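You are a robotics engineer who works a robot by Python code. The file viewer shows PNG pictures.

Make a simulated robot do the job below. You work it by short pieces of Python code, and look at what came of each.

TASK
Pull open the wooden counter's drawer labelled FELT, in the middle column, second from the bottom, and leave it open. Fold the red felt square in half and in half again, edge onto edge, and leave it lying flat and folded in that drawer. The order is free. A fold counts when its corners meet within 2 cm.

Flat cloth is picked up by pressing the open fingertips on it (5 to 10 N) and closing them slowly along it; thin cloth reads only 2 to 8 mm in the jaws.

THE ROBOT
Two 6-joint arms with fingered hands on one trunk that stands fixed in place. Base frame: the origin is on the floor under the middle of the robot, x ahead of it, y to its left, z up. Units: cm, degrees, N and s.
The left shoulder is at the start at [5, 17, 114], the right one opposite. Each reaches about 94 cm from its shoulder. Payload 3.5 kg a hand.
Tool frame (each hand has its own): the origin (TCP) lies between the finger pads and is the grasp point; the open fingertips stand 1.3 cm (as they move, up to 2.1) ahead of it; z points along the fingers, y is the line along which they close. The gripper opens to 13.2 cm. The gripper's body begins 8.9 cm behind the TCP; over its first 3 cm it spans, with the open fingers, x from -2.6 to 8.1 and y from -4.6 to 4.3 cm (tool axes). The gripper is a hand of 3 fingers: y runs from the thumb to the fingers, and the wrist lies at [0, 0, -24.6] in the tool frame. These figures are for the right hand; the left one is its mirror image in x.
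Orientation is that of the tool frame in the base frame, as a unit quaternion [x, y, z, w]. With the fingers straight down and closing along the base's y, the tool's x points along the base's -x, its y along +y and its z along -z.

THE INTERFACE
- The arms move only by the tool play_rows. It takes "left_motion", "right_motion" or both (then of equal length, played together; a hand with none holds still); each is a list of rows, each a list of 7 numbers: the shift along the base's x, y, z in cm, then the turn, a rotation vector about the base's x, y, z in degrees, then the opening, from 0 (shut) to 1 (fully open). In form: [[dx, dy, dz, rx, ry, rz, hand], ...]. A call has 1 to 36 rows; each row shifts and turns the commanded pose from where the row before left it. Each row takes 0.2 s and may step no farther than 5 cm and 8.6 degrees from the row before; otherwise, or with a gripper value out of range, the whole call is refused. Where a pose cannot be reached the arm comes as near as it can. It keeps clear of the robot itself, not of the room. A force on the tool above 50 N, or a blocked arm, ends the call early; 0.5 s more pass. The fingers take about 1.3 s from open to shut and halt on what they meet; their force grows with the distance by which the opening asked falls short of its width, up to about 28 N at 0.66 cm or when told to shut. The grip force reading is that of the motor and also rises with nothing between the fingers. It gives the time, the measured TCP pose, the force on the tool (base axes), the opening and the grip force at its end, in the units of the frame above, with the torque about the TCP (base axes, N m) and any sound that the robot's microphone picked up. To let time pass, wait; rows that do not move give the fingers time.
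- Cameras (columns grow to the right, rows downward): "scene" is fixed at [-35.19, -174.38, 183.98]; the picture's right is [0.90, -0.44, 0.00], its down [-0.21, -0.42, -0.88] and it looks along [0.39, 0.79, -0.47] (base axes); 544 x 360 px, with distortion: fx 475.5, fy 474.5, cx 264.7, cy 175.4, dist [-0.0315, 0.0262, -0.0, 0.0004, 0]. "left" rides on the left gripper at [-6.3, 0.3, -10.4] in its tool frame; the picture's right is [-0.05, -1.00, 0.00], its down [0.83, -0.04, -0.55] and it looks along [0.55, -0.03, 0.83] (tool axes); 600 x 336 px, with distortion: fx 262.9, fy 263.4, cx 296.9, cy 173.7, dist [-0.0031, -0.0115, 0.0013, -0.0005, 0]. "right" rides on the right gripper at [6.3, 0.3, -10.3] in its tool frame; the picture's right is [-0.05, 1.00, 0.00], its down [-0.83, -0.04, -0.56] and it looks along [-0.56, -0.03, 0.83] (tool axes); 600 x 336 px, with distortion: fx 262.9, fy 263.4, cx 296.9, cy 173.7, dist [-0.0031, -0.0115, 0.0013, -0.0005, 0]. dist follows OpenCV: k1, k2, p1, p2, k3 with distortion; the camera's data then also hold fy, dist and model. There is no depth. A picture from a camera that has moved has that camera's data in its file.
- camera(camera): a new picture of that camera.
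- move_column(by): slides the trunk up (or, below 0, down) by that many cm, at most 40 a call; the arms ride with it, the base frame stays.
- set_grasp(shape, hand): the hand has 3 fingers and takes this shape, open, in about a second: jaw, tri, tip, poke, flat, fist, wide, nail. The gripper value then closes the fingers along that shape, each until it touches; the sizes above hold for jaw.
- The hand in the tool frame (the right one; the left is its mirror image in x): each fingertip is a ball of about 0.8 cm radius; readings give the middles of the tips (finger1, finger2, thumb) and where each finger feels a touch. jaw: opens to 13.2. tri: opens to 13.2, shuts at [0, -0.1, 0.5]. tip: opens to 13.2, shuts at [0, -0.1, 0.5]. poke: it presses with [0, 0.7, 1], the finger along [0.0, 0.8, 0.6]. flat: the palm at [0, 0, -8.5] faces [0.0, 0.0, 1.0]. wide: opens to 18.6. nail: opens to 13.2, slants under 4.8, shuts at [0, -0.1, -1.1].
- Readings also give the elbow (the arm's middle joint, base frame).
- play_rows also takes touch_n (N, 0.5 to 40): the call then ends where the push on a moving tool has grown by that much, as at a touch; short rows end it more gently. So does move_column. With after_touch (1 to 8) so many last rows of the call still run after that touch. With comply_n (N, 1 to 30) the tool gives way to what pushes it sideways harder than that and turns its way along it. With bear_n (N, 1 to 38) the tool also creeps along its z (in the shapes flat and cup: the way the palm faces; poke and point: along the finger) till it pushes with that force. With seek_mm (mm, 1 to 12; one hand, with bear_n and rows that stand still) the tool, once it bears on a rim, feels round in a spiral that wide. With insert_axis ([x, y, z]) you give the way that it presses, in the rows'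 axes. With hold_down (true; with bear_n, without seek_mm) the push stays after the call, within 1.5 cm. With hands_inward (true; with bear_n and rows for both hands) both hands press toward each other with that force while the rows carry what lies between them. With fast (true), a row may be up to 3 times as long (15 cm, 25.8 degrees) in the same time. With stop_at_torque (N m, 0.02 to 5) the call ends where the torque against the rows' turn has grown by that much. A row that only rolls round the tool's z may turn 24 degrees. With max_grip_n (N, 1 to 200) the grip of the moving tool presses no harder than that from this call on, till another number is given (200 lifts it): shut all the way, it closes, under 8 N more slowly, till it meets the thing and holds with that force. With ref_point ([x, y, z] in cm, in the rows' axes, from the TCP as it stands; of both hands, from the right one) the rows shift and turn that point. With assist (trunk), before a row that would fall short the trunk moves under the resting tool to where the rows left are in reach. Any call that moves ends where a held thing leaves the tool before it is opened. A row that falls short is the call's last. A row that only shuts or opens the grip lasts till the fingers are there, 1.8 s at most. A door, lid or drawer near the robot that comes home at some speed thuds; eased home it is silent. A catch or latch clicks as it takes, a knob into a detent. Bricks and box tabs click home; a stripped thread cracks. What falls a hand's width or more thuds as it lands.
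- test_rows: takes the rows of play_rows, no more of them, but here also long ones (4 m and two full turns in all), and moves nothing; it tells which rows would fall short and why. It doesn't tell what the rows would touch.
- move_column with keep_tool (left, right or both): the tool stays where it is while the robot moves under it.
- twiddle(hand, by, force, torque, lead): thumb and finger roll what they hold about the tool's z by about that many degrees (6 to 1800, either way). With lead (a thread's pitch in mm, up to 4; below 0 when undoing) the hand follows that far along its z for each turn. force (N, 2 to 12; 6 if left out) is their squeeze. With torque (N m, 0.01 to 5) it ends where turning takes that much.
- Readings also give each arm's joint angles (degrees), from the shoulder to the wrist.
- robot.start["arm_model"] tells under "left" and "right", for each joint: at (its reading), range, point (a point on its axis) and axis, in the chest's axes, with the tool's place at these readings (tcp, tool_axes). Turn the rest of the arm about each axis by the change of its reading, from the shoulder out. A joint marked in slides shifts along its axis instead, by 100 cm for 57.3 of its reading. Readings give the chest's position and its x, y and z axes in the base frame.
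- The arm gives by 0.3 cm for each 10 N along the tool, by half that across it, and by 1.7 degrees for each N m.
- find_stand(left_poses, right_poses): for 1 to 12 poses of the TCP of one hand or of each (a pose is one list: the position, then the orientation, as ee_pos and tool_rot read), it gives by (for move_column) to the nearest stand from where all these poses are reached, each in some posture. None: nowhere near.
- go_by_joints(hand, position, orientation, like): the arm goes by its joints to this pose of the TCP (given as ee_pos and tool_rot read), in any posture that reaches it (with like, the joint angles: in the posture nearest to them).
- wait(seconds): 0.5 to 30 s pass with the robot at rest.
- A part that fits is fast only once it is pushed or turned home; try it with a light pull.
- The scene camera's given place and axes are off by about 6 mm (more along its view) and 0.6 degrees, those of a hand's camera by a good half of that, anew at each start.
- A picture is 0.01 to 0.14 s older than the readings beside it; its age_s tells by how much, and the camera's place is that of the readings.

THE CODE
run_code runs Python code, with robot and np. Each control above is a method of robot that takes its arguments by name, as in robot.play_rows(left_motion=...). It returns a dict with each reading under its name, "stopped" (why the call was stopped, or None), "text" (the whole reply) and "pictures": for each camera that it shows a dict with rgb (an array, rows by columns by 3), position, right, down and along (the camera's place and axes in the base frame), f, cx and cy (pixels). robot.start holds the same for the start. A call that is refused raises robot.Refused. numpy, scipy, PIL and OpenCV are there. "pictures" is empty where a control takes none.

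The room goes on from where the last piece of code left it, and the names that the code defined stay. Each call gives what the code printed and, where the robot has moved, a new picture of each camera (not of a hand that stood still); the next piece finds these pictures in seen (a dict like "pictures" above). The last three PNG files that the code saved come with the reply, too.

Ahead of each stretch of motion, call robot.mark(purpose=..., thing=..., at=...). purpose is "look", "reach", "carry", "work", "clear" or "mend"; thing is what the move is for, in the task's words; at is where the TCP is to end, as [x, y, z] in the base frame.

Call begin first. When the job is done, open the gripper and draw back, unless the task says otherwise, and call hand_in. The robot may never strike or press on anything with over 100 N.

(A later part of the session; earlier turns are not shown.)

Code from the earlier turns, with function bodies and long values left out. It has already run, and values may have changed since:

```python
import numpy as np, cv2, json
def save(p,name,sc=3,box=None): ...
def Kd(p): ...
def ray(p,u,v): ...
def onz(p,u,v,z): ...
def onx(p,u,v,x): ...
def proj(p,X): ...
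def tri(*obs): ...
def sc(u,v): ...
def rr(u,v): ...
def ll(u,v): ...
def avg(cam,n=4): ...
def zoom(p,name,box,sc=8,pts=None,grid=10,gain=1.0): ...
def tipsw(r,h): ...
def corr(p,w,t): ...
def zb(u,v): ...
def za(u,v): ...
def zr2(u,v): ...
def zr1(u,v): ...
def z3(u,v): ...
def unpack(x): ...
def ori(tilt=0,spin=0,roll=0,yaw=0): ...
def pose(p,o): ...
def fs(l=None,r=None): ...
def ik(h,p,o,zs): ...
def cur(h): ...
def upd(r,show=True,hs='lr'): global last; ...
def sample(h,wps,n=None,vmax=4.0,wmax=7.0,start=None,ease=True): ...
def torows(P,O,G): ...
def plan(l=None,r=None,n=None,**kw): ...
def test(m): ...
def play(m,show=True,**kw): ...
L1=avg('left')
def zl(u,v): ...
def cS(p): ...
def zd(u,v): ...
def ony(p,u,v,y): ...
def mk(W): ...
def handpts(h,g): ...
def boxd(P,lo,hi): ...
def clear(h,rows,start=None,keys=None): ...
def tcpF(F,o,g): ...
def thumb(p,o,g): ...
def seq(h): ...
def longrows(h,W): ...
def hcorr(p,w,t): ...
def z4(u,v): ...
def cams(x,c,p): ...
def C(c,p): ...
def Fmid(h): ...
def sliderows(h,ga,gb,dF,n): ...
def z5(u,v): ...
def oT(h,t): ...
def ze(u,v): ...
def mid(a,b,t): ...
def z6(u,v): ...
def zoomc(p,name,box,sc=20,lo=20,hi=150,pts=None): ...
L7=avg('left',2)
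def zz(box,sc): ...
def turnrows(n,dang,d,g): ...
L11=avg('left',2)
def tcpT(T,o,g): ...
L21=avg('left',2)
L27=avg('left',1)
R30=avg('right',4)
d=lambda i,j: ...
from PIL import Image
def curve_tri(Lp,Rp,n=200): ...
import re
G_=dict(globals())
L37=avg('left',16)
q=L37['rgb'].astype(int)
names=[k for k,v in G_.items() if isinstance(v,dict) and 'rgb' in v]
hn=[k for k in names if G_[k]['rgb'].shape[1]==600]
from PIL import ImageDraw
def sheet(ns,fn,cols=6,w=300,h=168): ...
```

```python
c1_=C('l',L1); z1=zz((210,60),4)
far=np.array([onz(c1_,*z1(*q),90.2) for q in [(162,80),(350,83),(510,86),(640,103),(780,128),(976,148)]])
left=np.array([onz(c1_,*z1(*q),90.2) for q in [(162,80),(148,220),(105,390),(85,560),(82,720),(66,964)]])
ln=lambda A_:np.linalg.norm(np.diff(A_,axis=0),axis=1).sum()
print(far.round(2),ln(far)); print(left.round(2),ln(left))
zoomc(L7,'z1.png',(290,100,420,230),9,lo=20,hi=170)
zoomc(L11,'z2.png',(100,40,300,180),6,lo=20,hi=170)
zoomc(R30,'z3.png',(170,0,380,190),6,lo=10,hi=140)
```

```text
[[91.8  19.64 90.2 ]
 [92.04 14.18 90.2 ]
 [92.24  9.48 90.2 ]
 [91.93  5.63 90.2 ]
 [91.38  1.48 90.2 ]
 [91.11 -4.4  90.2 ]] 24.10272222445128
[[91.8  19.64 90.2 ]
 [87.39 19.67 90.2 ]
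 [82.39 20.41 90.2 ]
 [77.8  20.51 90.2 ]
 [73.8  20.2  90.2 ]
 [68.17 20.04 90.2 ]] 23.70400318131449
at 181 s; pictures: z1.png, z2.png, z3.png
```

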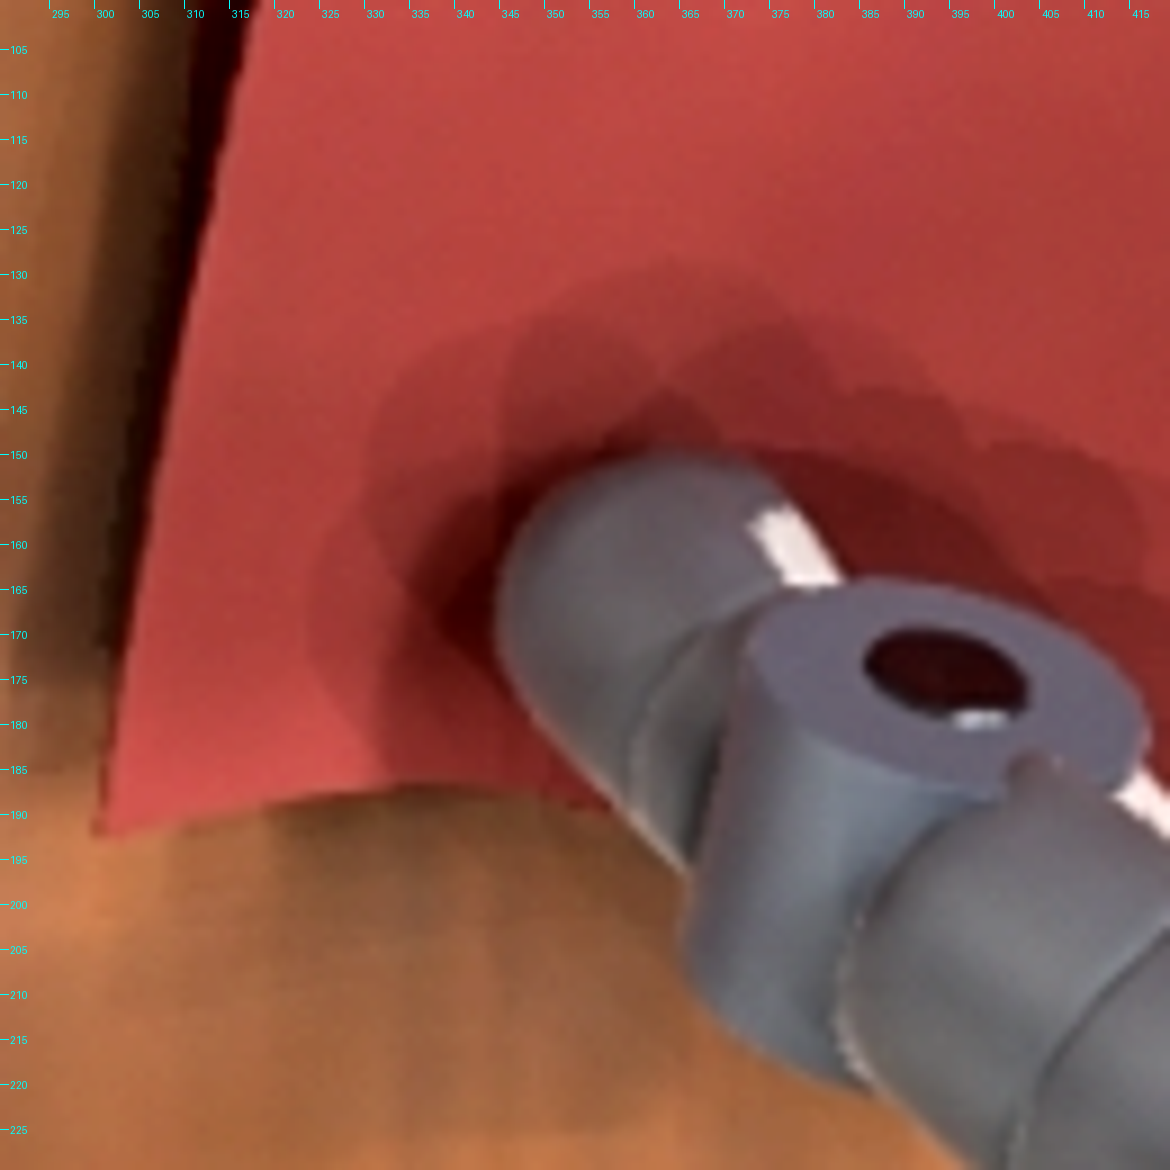

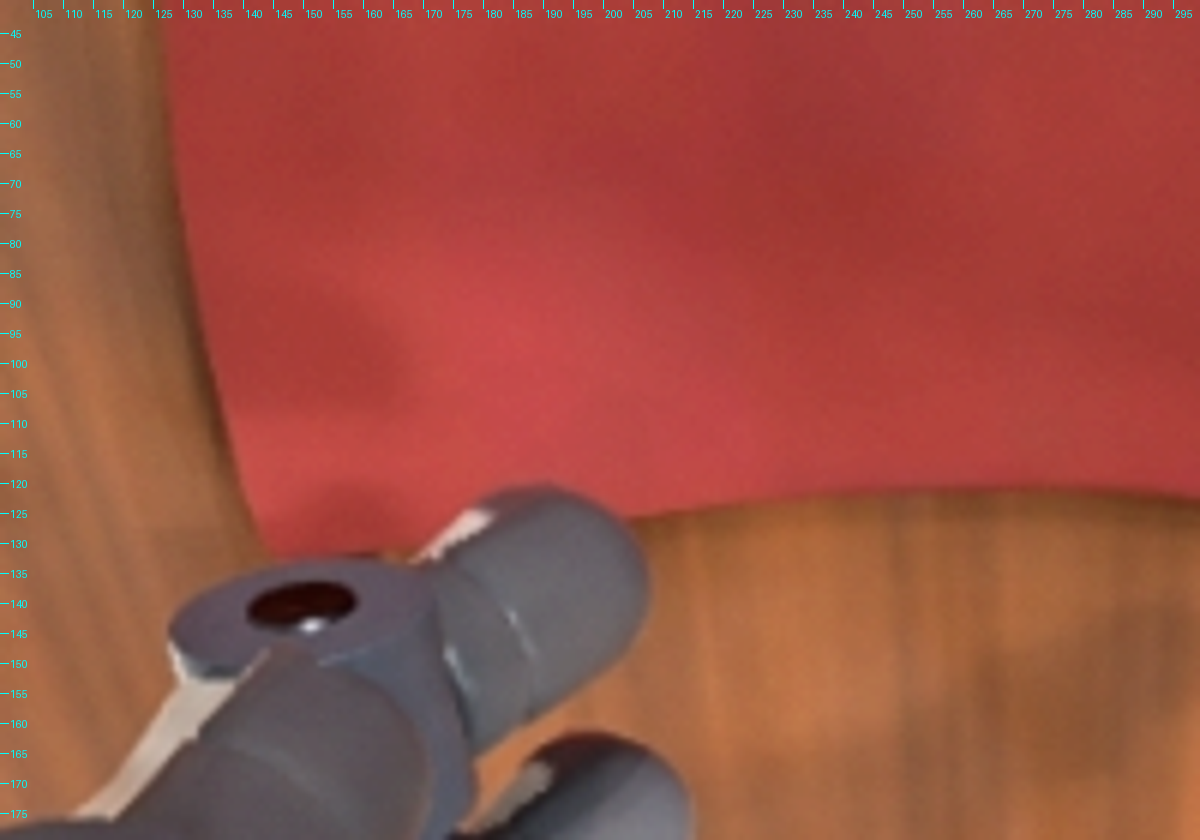

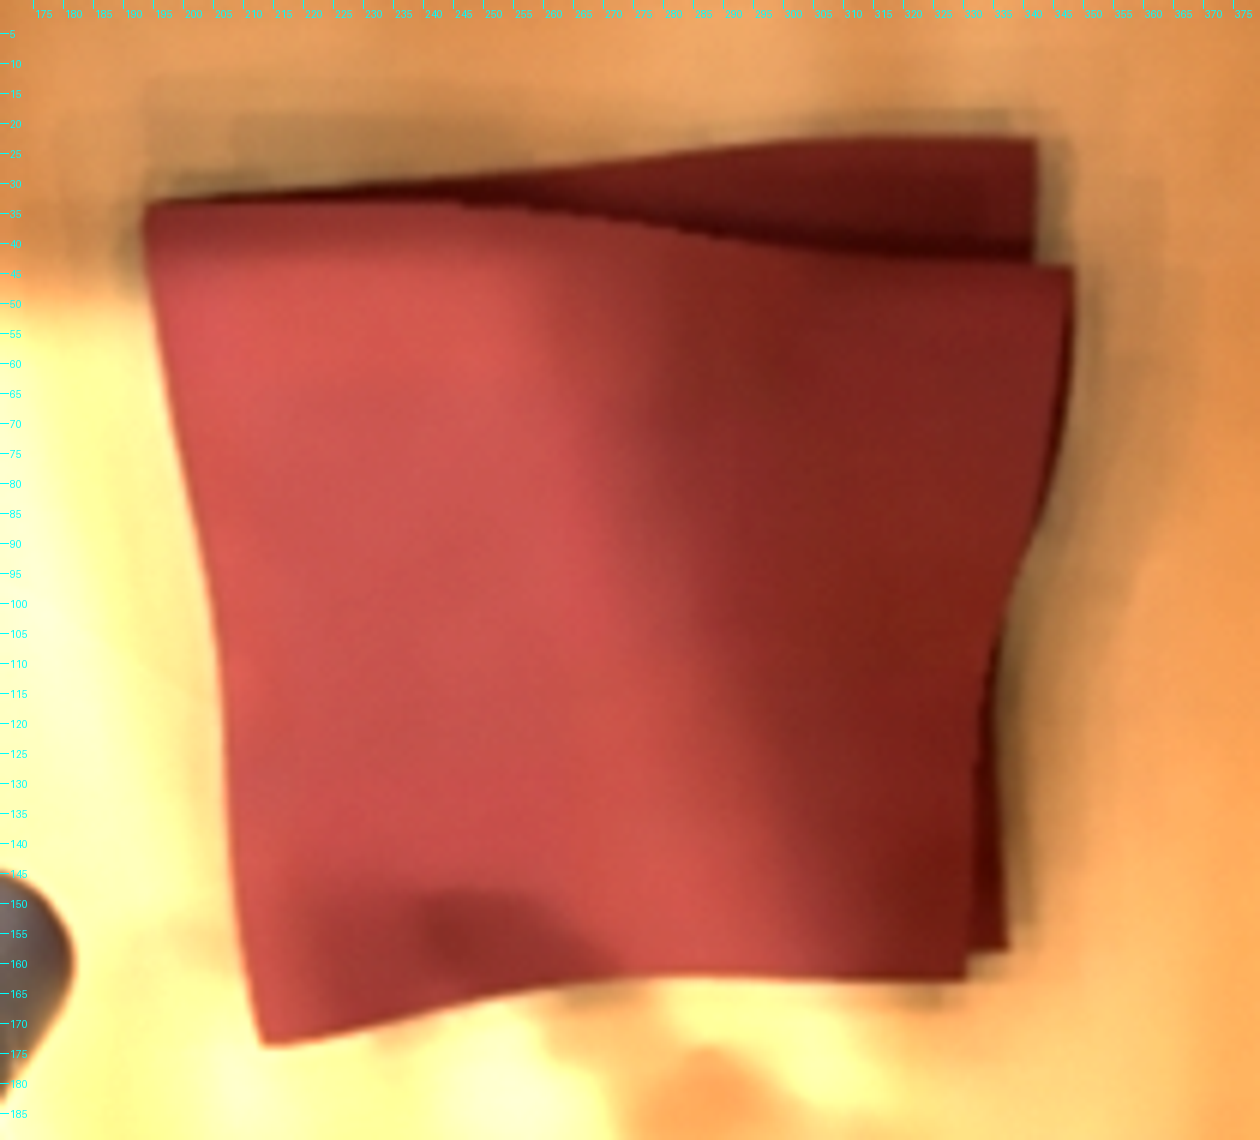

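```python
oc=cur('r')[1]
m=plan(r=[([53.2,2.5,44.0],oc,1.0),([52.0,-1.0,53.0],oc,1.0),([50.0,-9.0,63.0],oc,1.0)],vmax=3.5)
test(m); cc=clear('r',m['right_motion'])[0]; print(len(m['right_motion']),cc)
assert all(v[0]>1.8 for v in cc.values())
robot.mark(purpose="clear",thing="FELT drawer",at=[50.0,-9.0,63.0])
r=play(m)
L38=avg('left',8); R38=avg('right',8); S38=avg('scene',4)
zoomc(L38,'l_z.png',(340,0,470,120),9)
zoom(S38,'s_z.png',(200,60,480,330),4,grid=0)
Image.fromarray(R38['rgb']).resize((1200,672),Image.LANCZOS).save('r_full.png')
```

```text
right_motion 12 max step 2.9 0.0
every row is in reach
right fingertips at the last pose, as now bent (base frame): [[42.5, -9.9, 62.7], [42.6, -7.5, 62.7], [57.4, -9.2, 62.8]]
12 {'dfront': (2.7, 3), 'body': (4.3, 0), 'knobs': (3.3, 4)}
t 183.8 stopped: None
  r [49.96, -9.05, 63.12] [-0.695, 0.719, -0.002, 0.001] F [-0.4, -0.3, 0.1] T [0.02, 0.01, 0.0] open 13.19 grip 0.2 
     tips [[1.21, 7.42, 0.54], [-1.18, 7.39, 0.56], [-0.08, -7.5, 0.38]] J [-10.0, 82.1, 0.0, 2.3, 0.0, -81.9, -168.0]
   | right joints allow a turn about the tool's z of: [340.0, 0.0]
   | chest position: [0.17, -0.01, 94.14]
at 184 s; pictures: scene, right, l_z.png, s_z.png, r_full.png
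```

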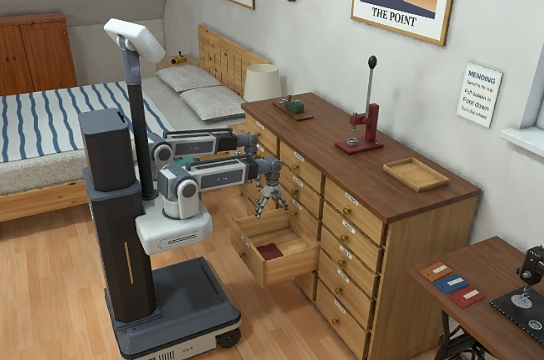

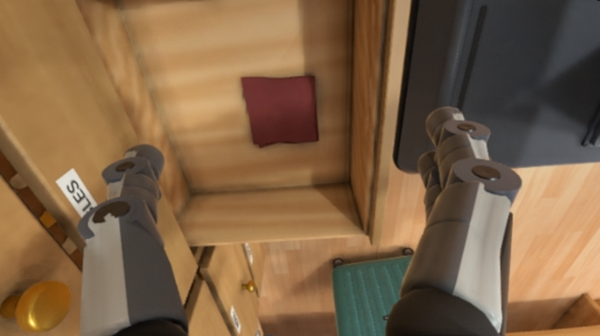

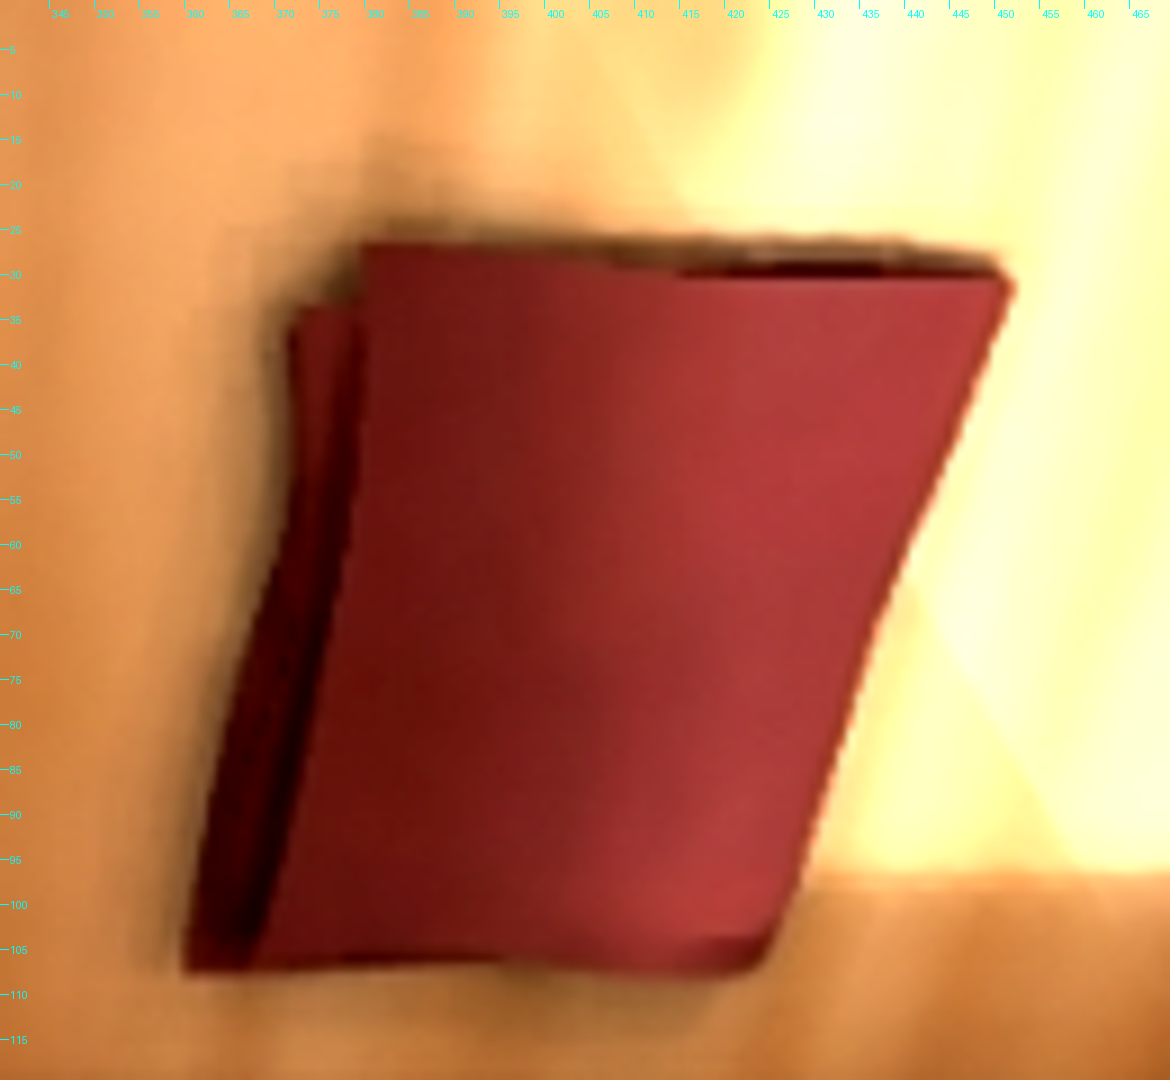

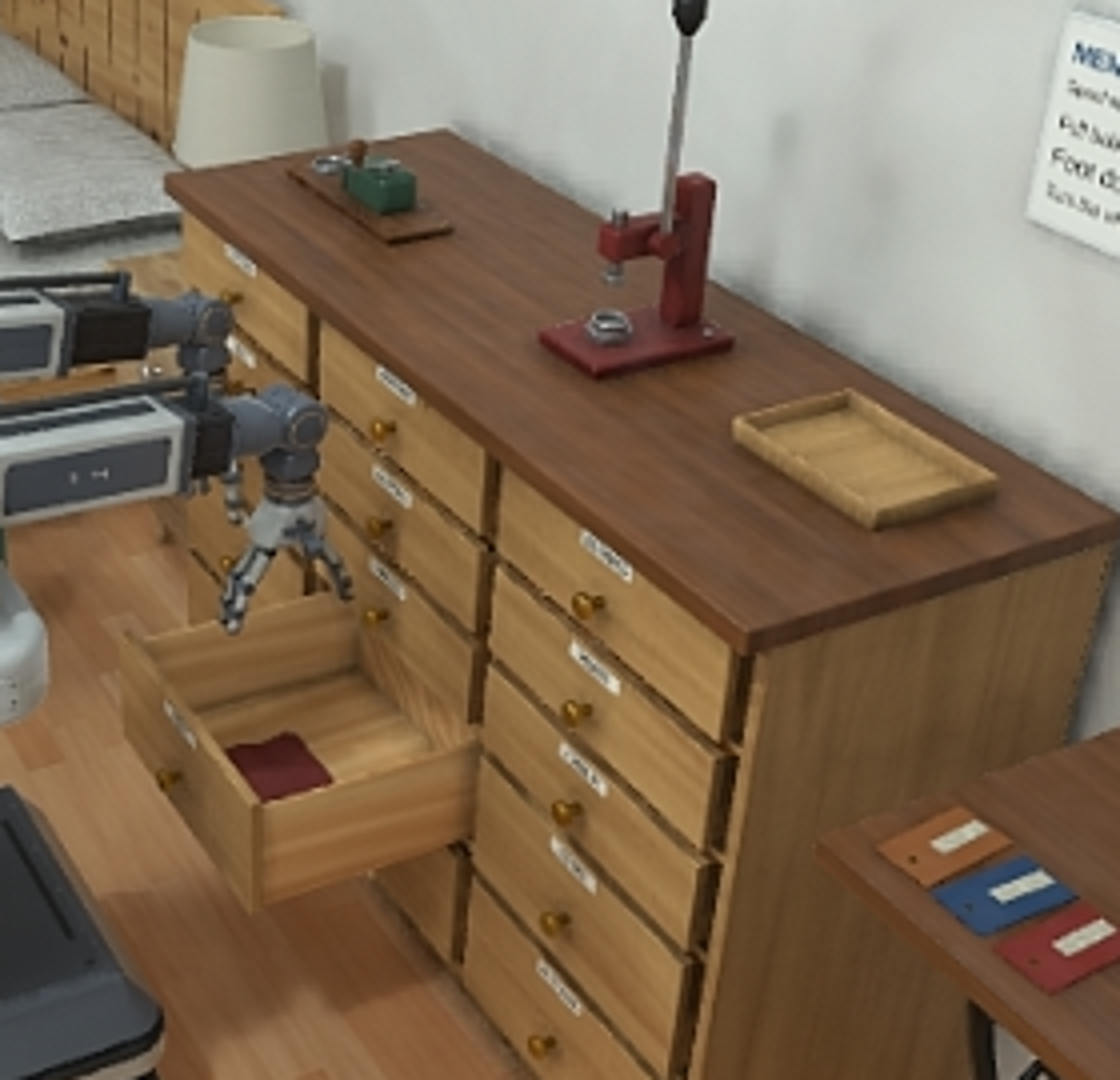

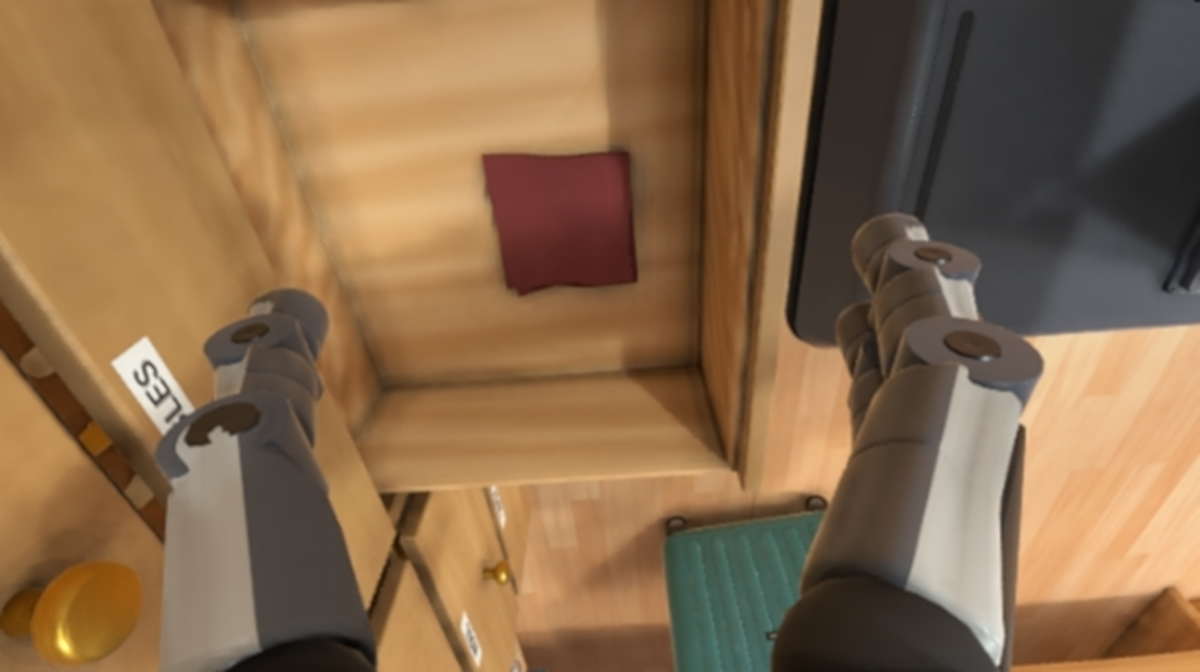

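```python
s0=robot.start['pictures']['scene']['rgb']; s1=S38['rgb']
d=np.abs(s0.astype(float)-s1.astype(float)).max(2)
im=np.concatenate([np.concatenate([s0,s1],1),np.concatenate([np.repeat(np.clip(d*4,0,255).astype(np.uint8)[...,None],3,2),np.zeros_like(s0)],1)],0)
Image.fromarray(im).resize((1632,1080),Image.LANCZOS).save('cmp.png')
cl=C('l',L38); cr=C('r',R38); b=zz((340,0),9); a=zz((0,0),2)
print('centre corner',tri((cl,*b(765,960)),(cr,*a(629,152))))
print('crease 2 end',tri((cl,*b(1015,280)),(cr,*a(483,155))))
```

```text
centre corner (array([47.45, -5.14, 31.52]), [0.01, 0.01])
crease 2 end (array([58.94, -5.88, 31.3 ]), [0.02, 0.02])
at 184 s; pictures: cmp.png
```

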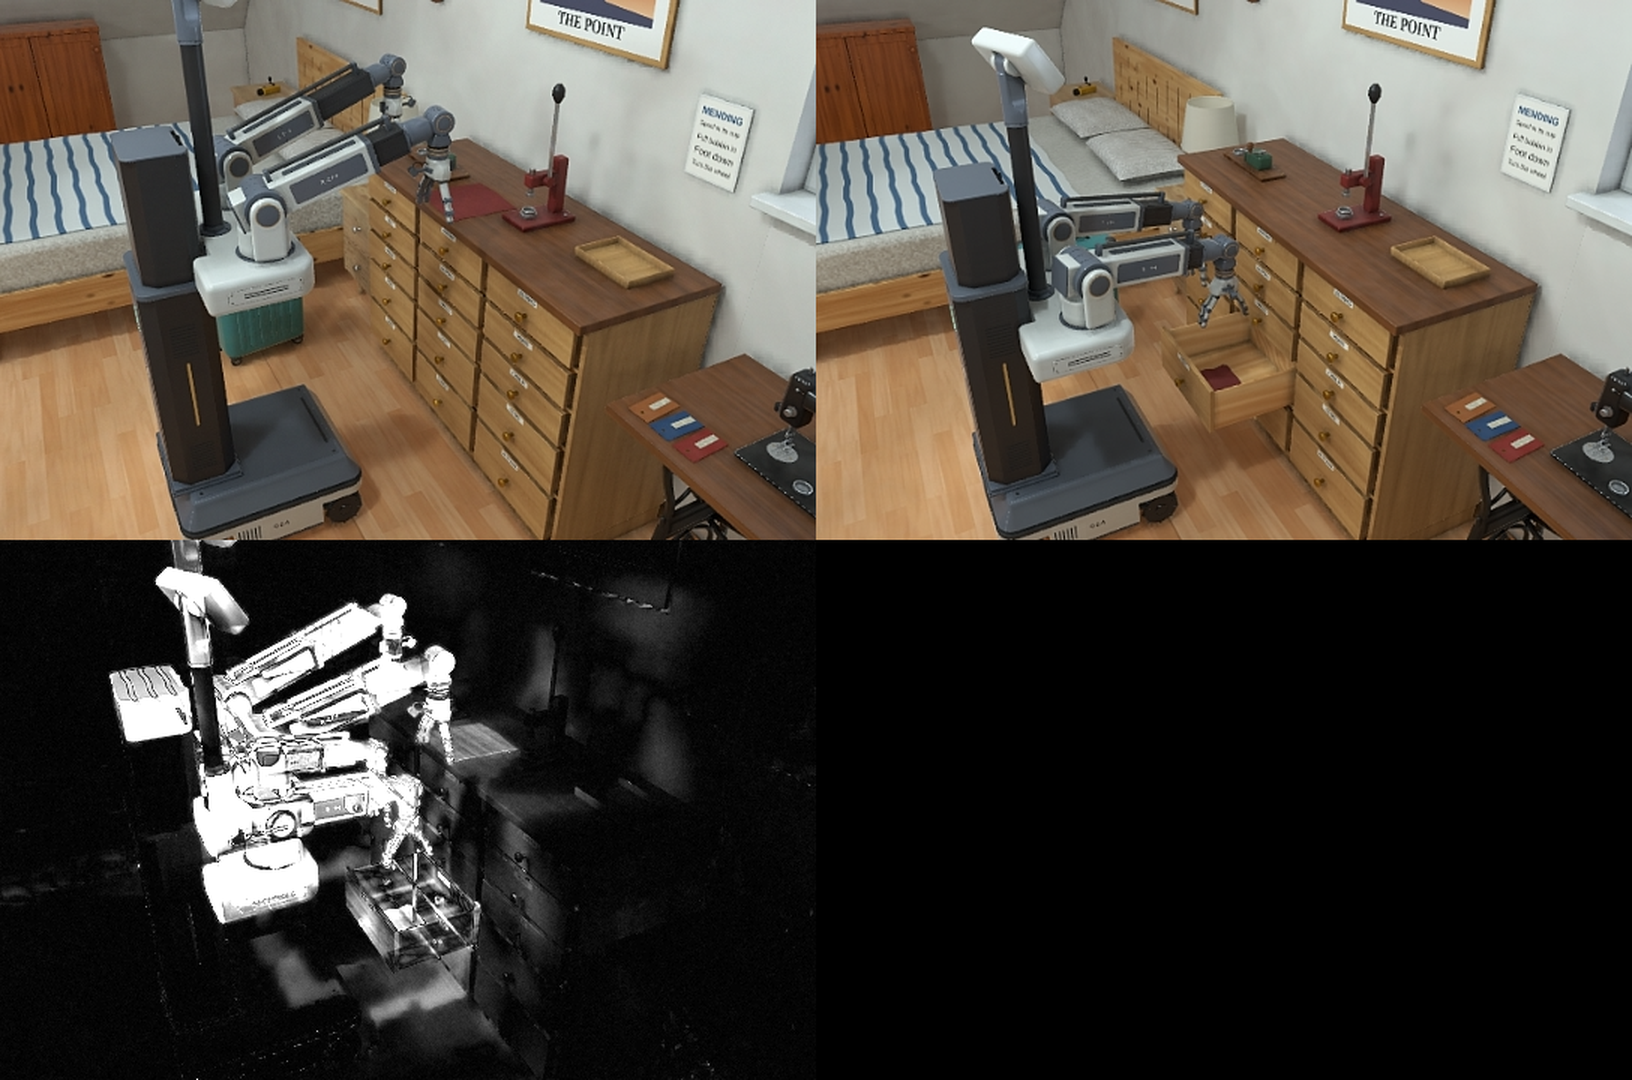

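Request:
hand_in()

```text
Handed in.
```

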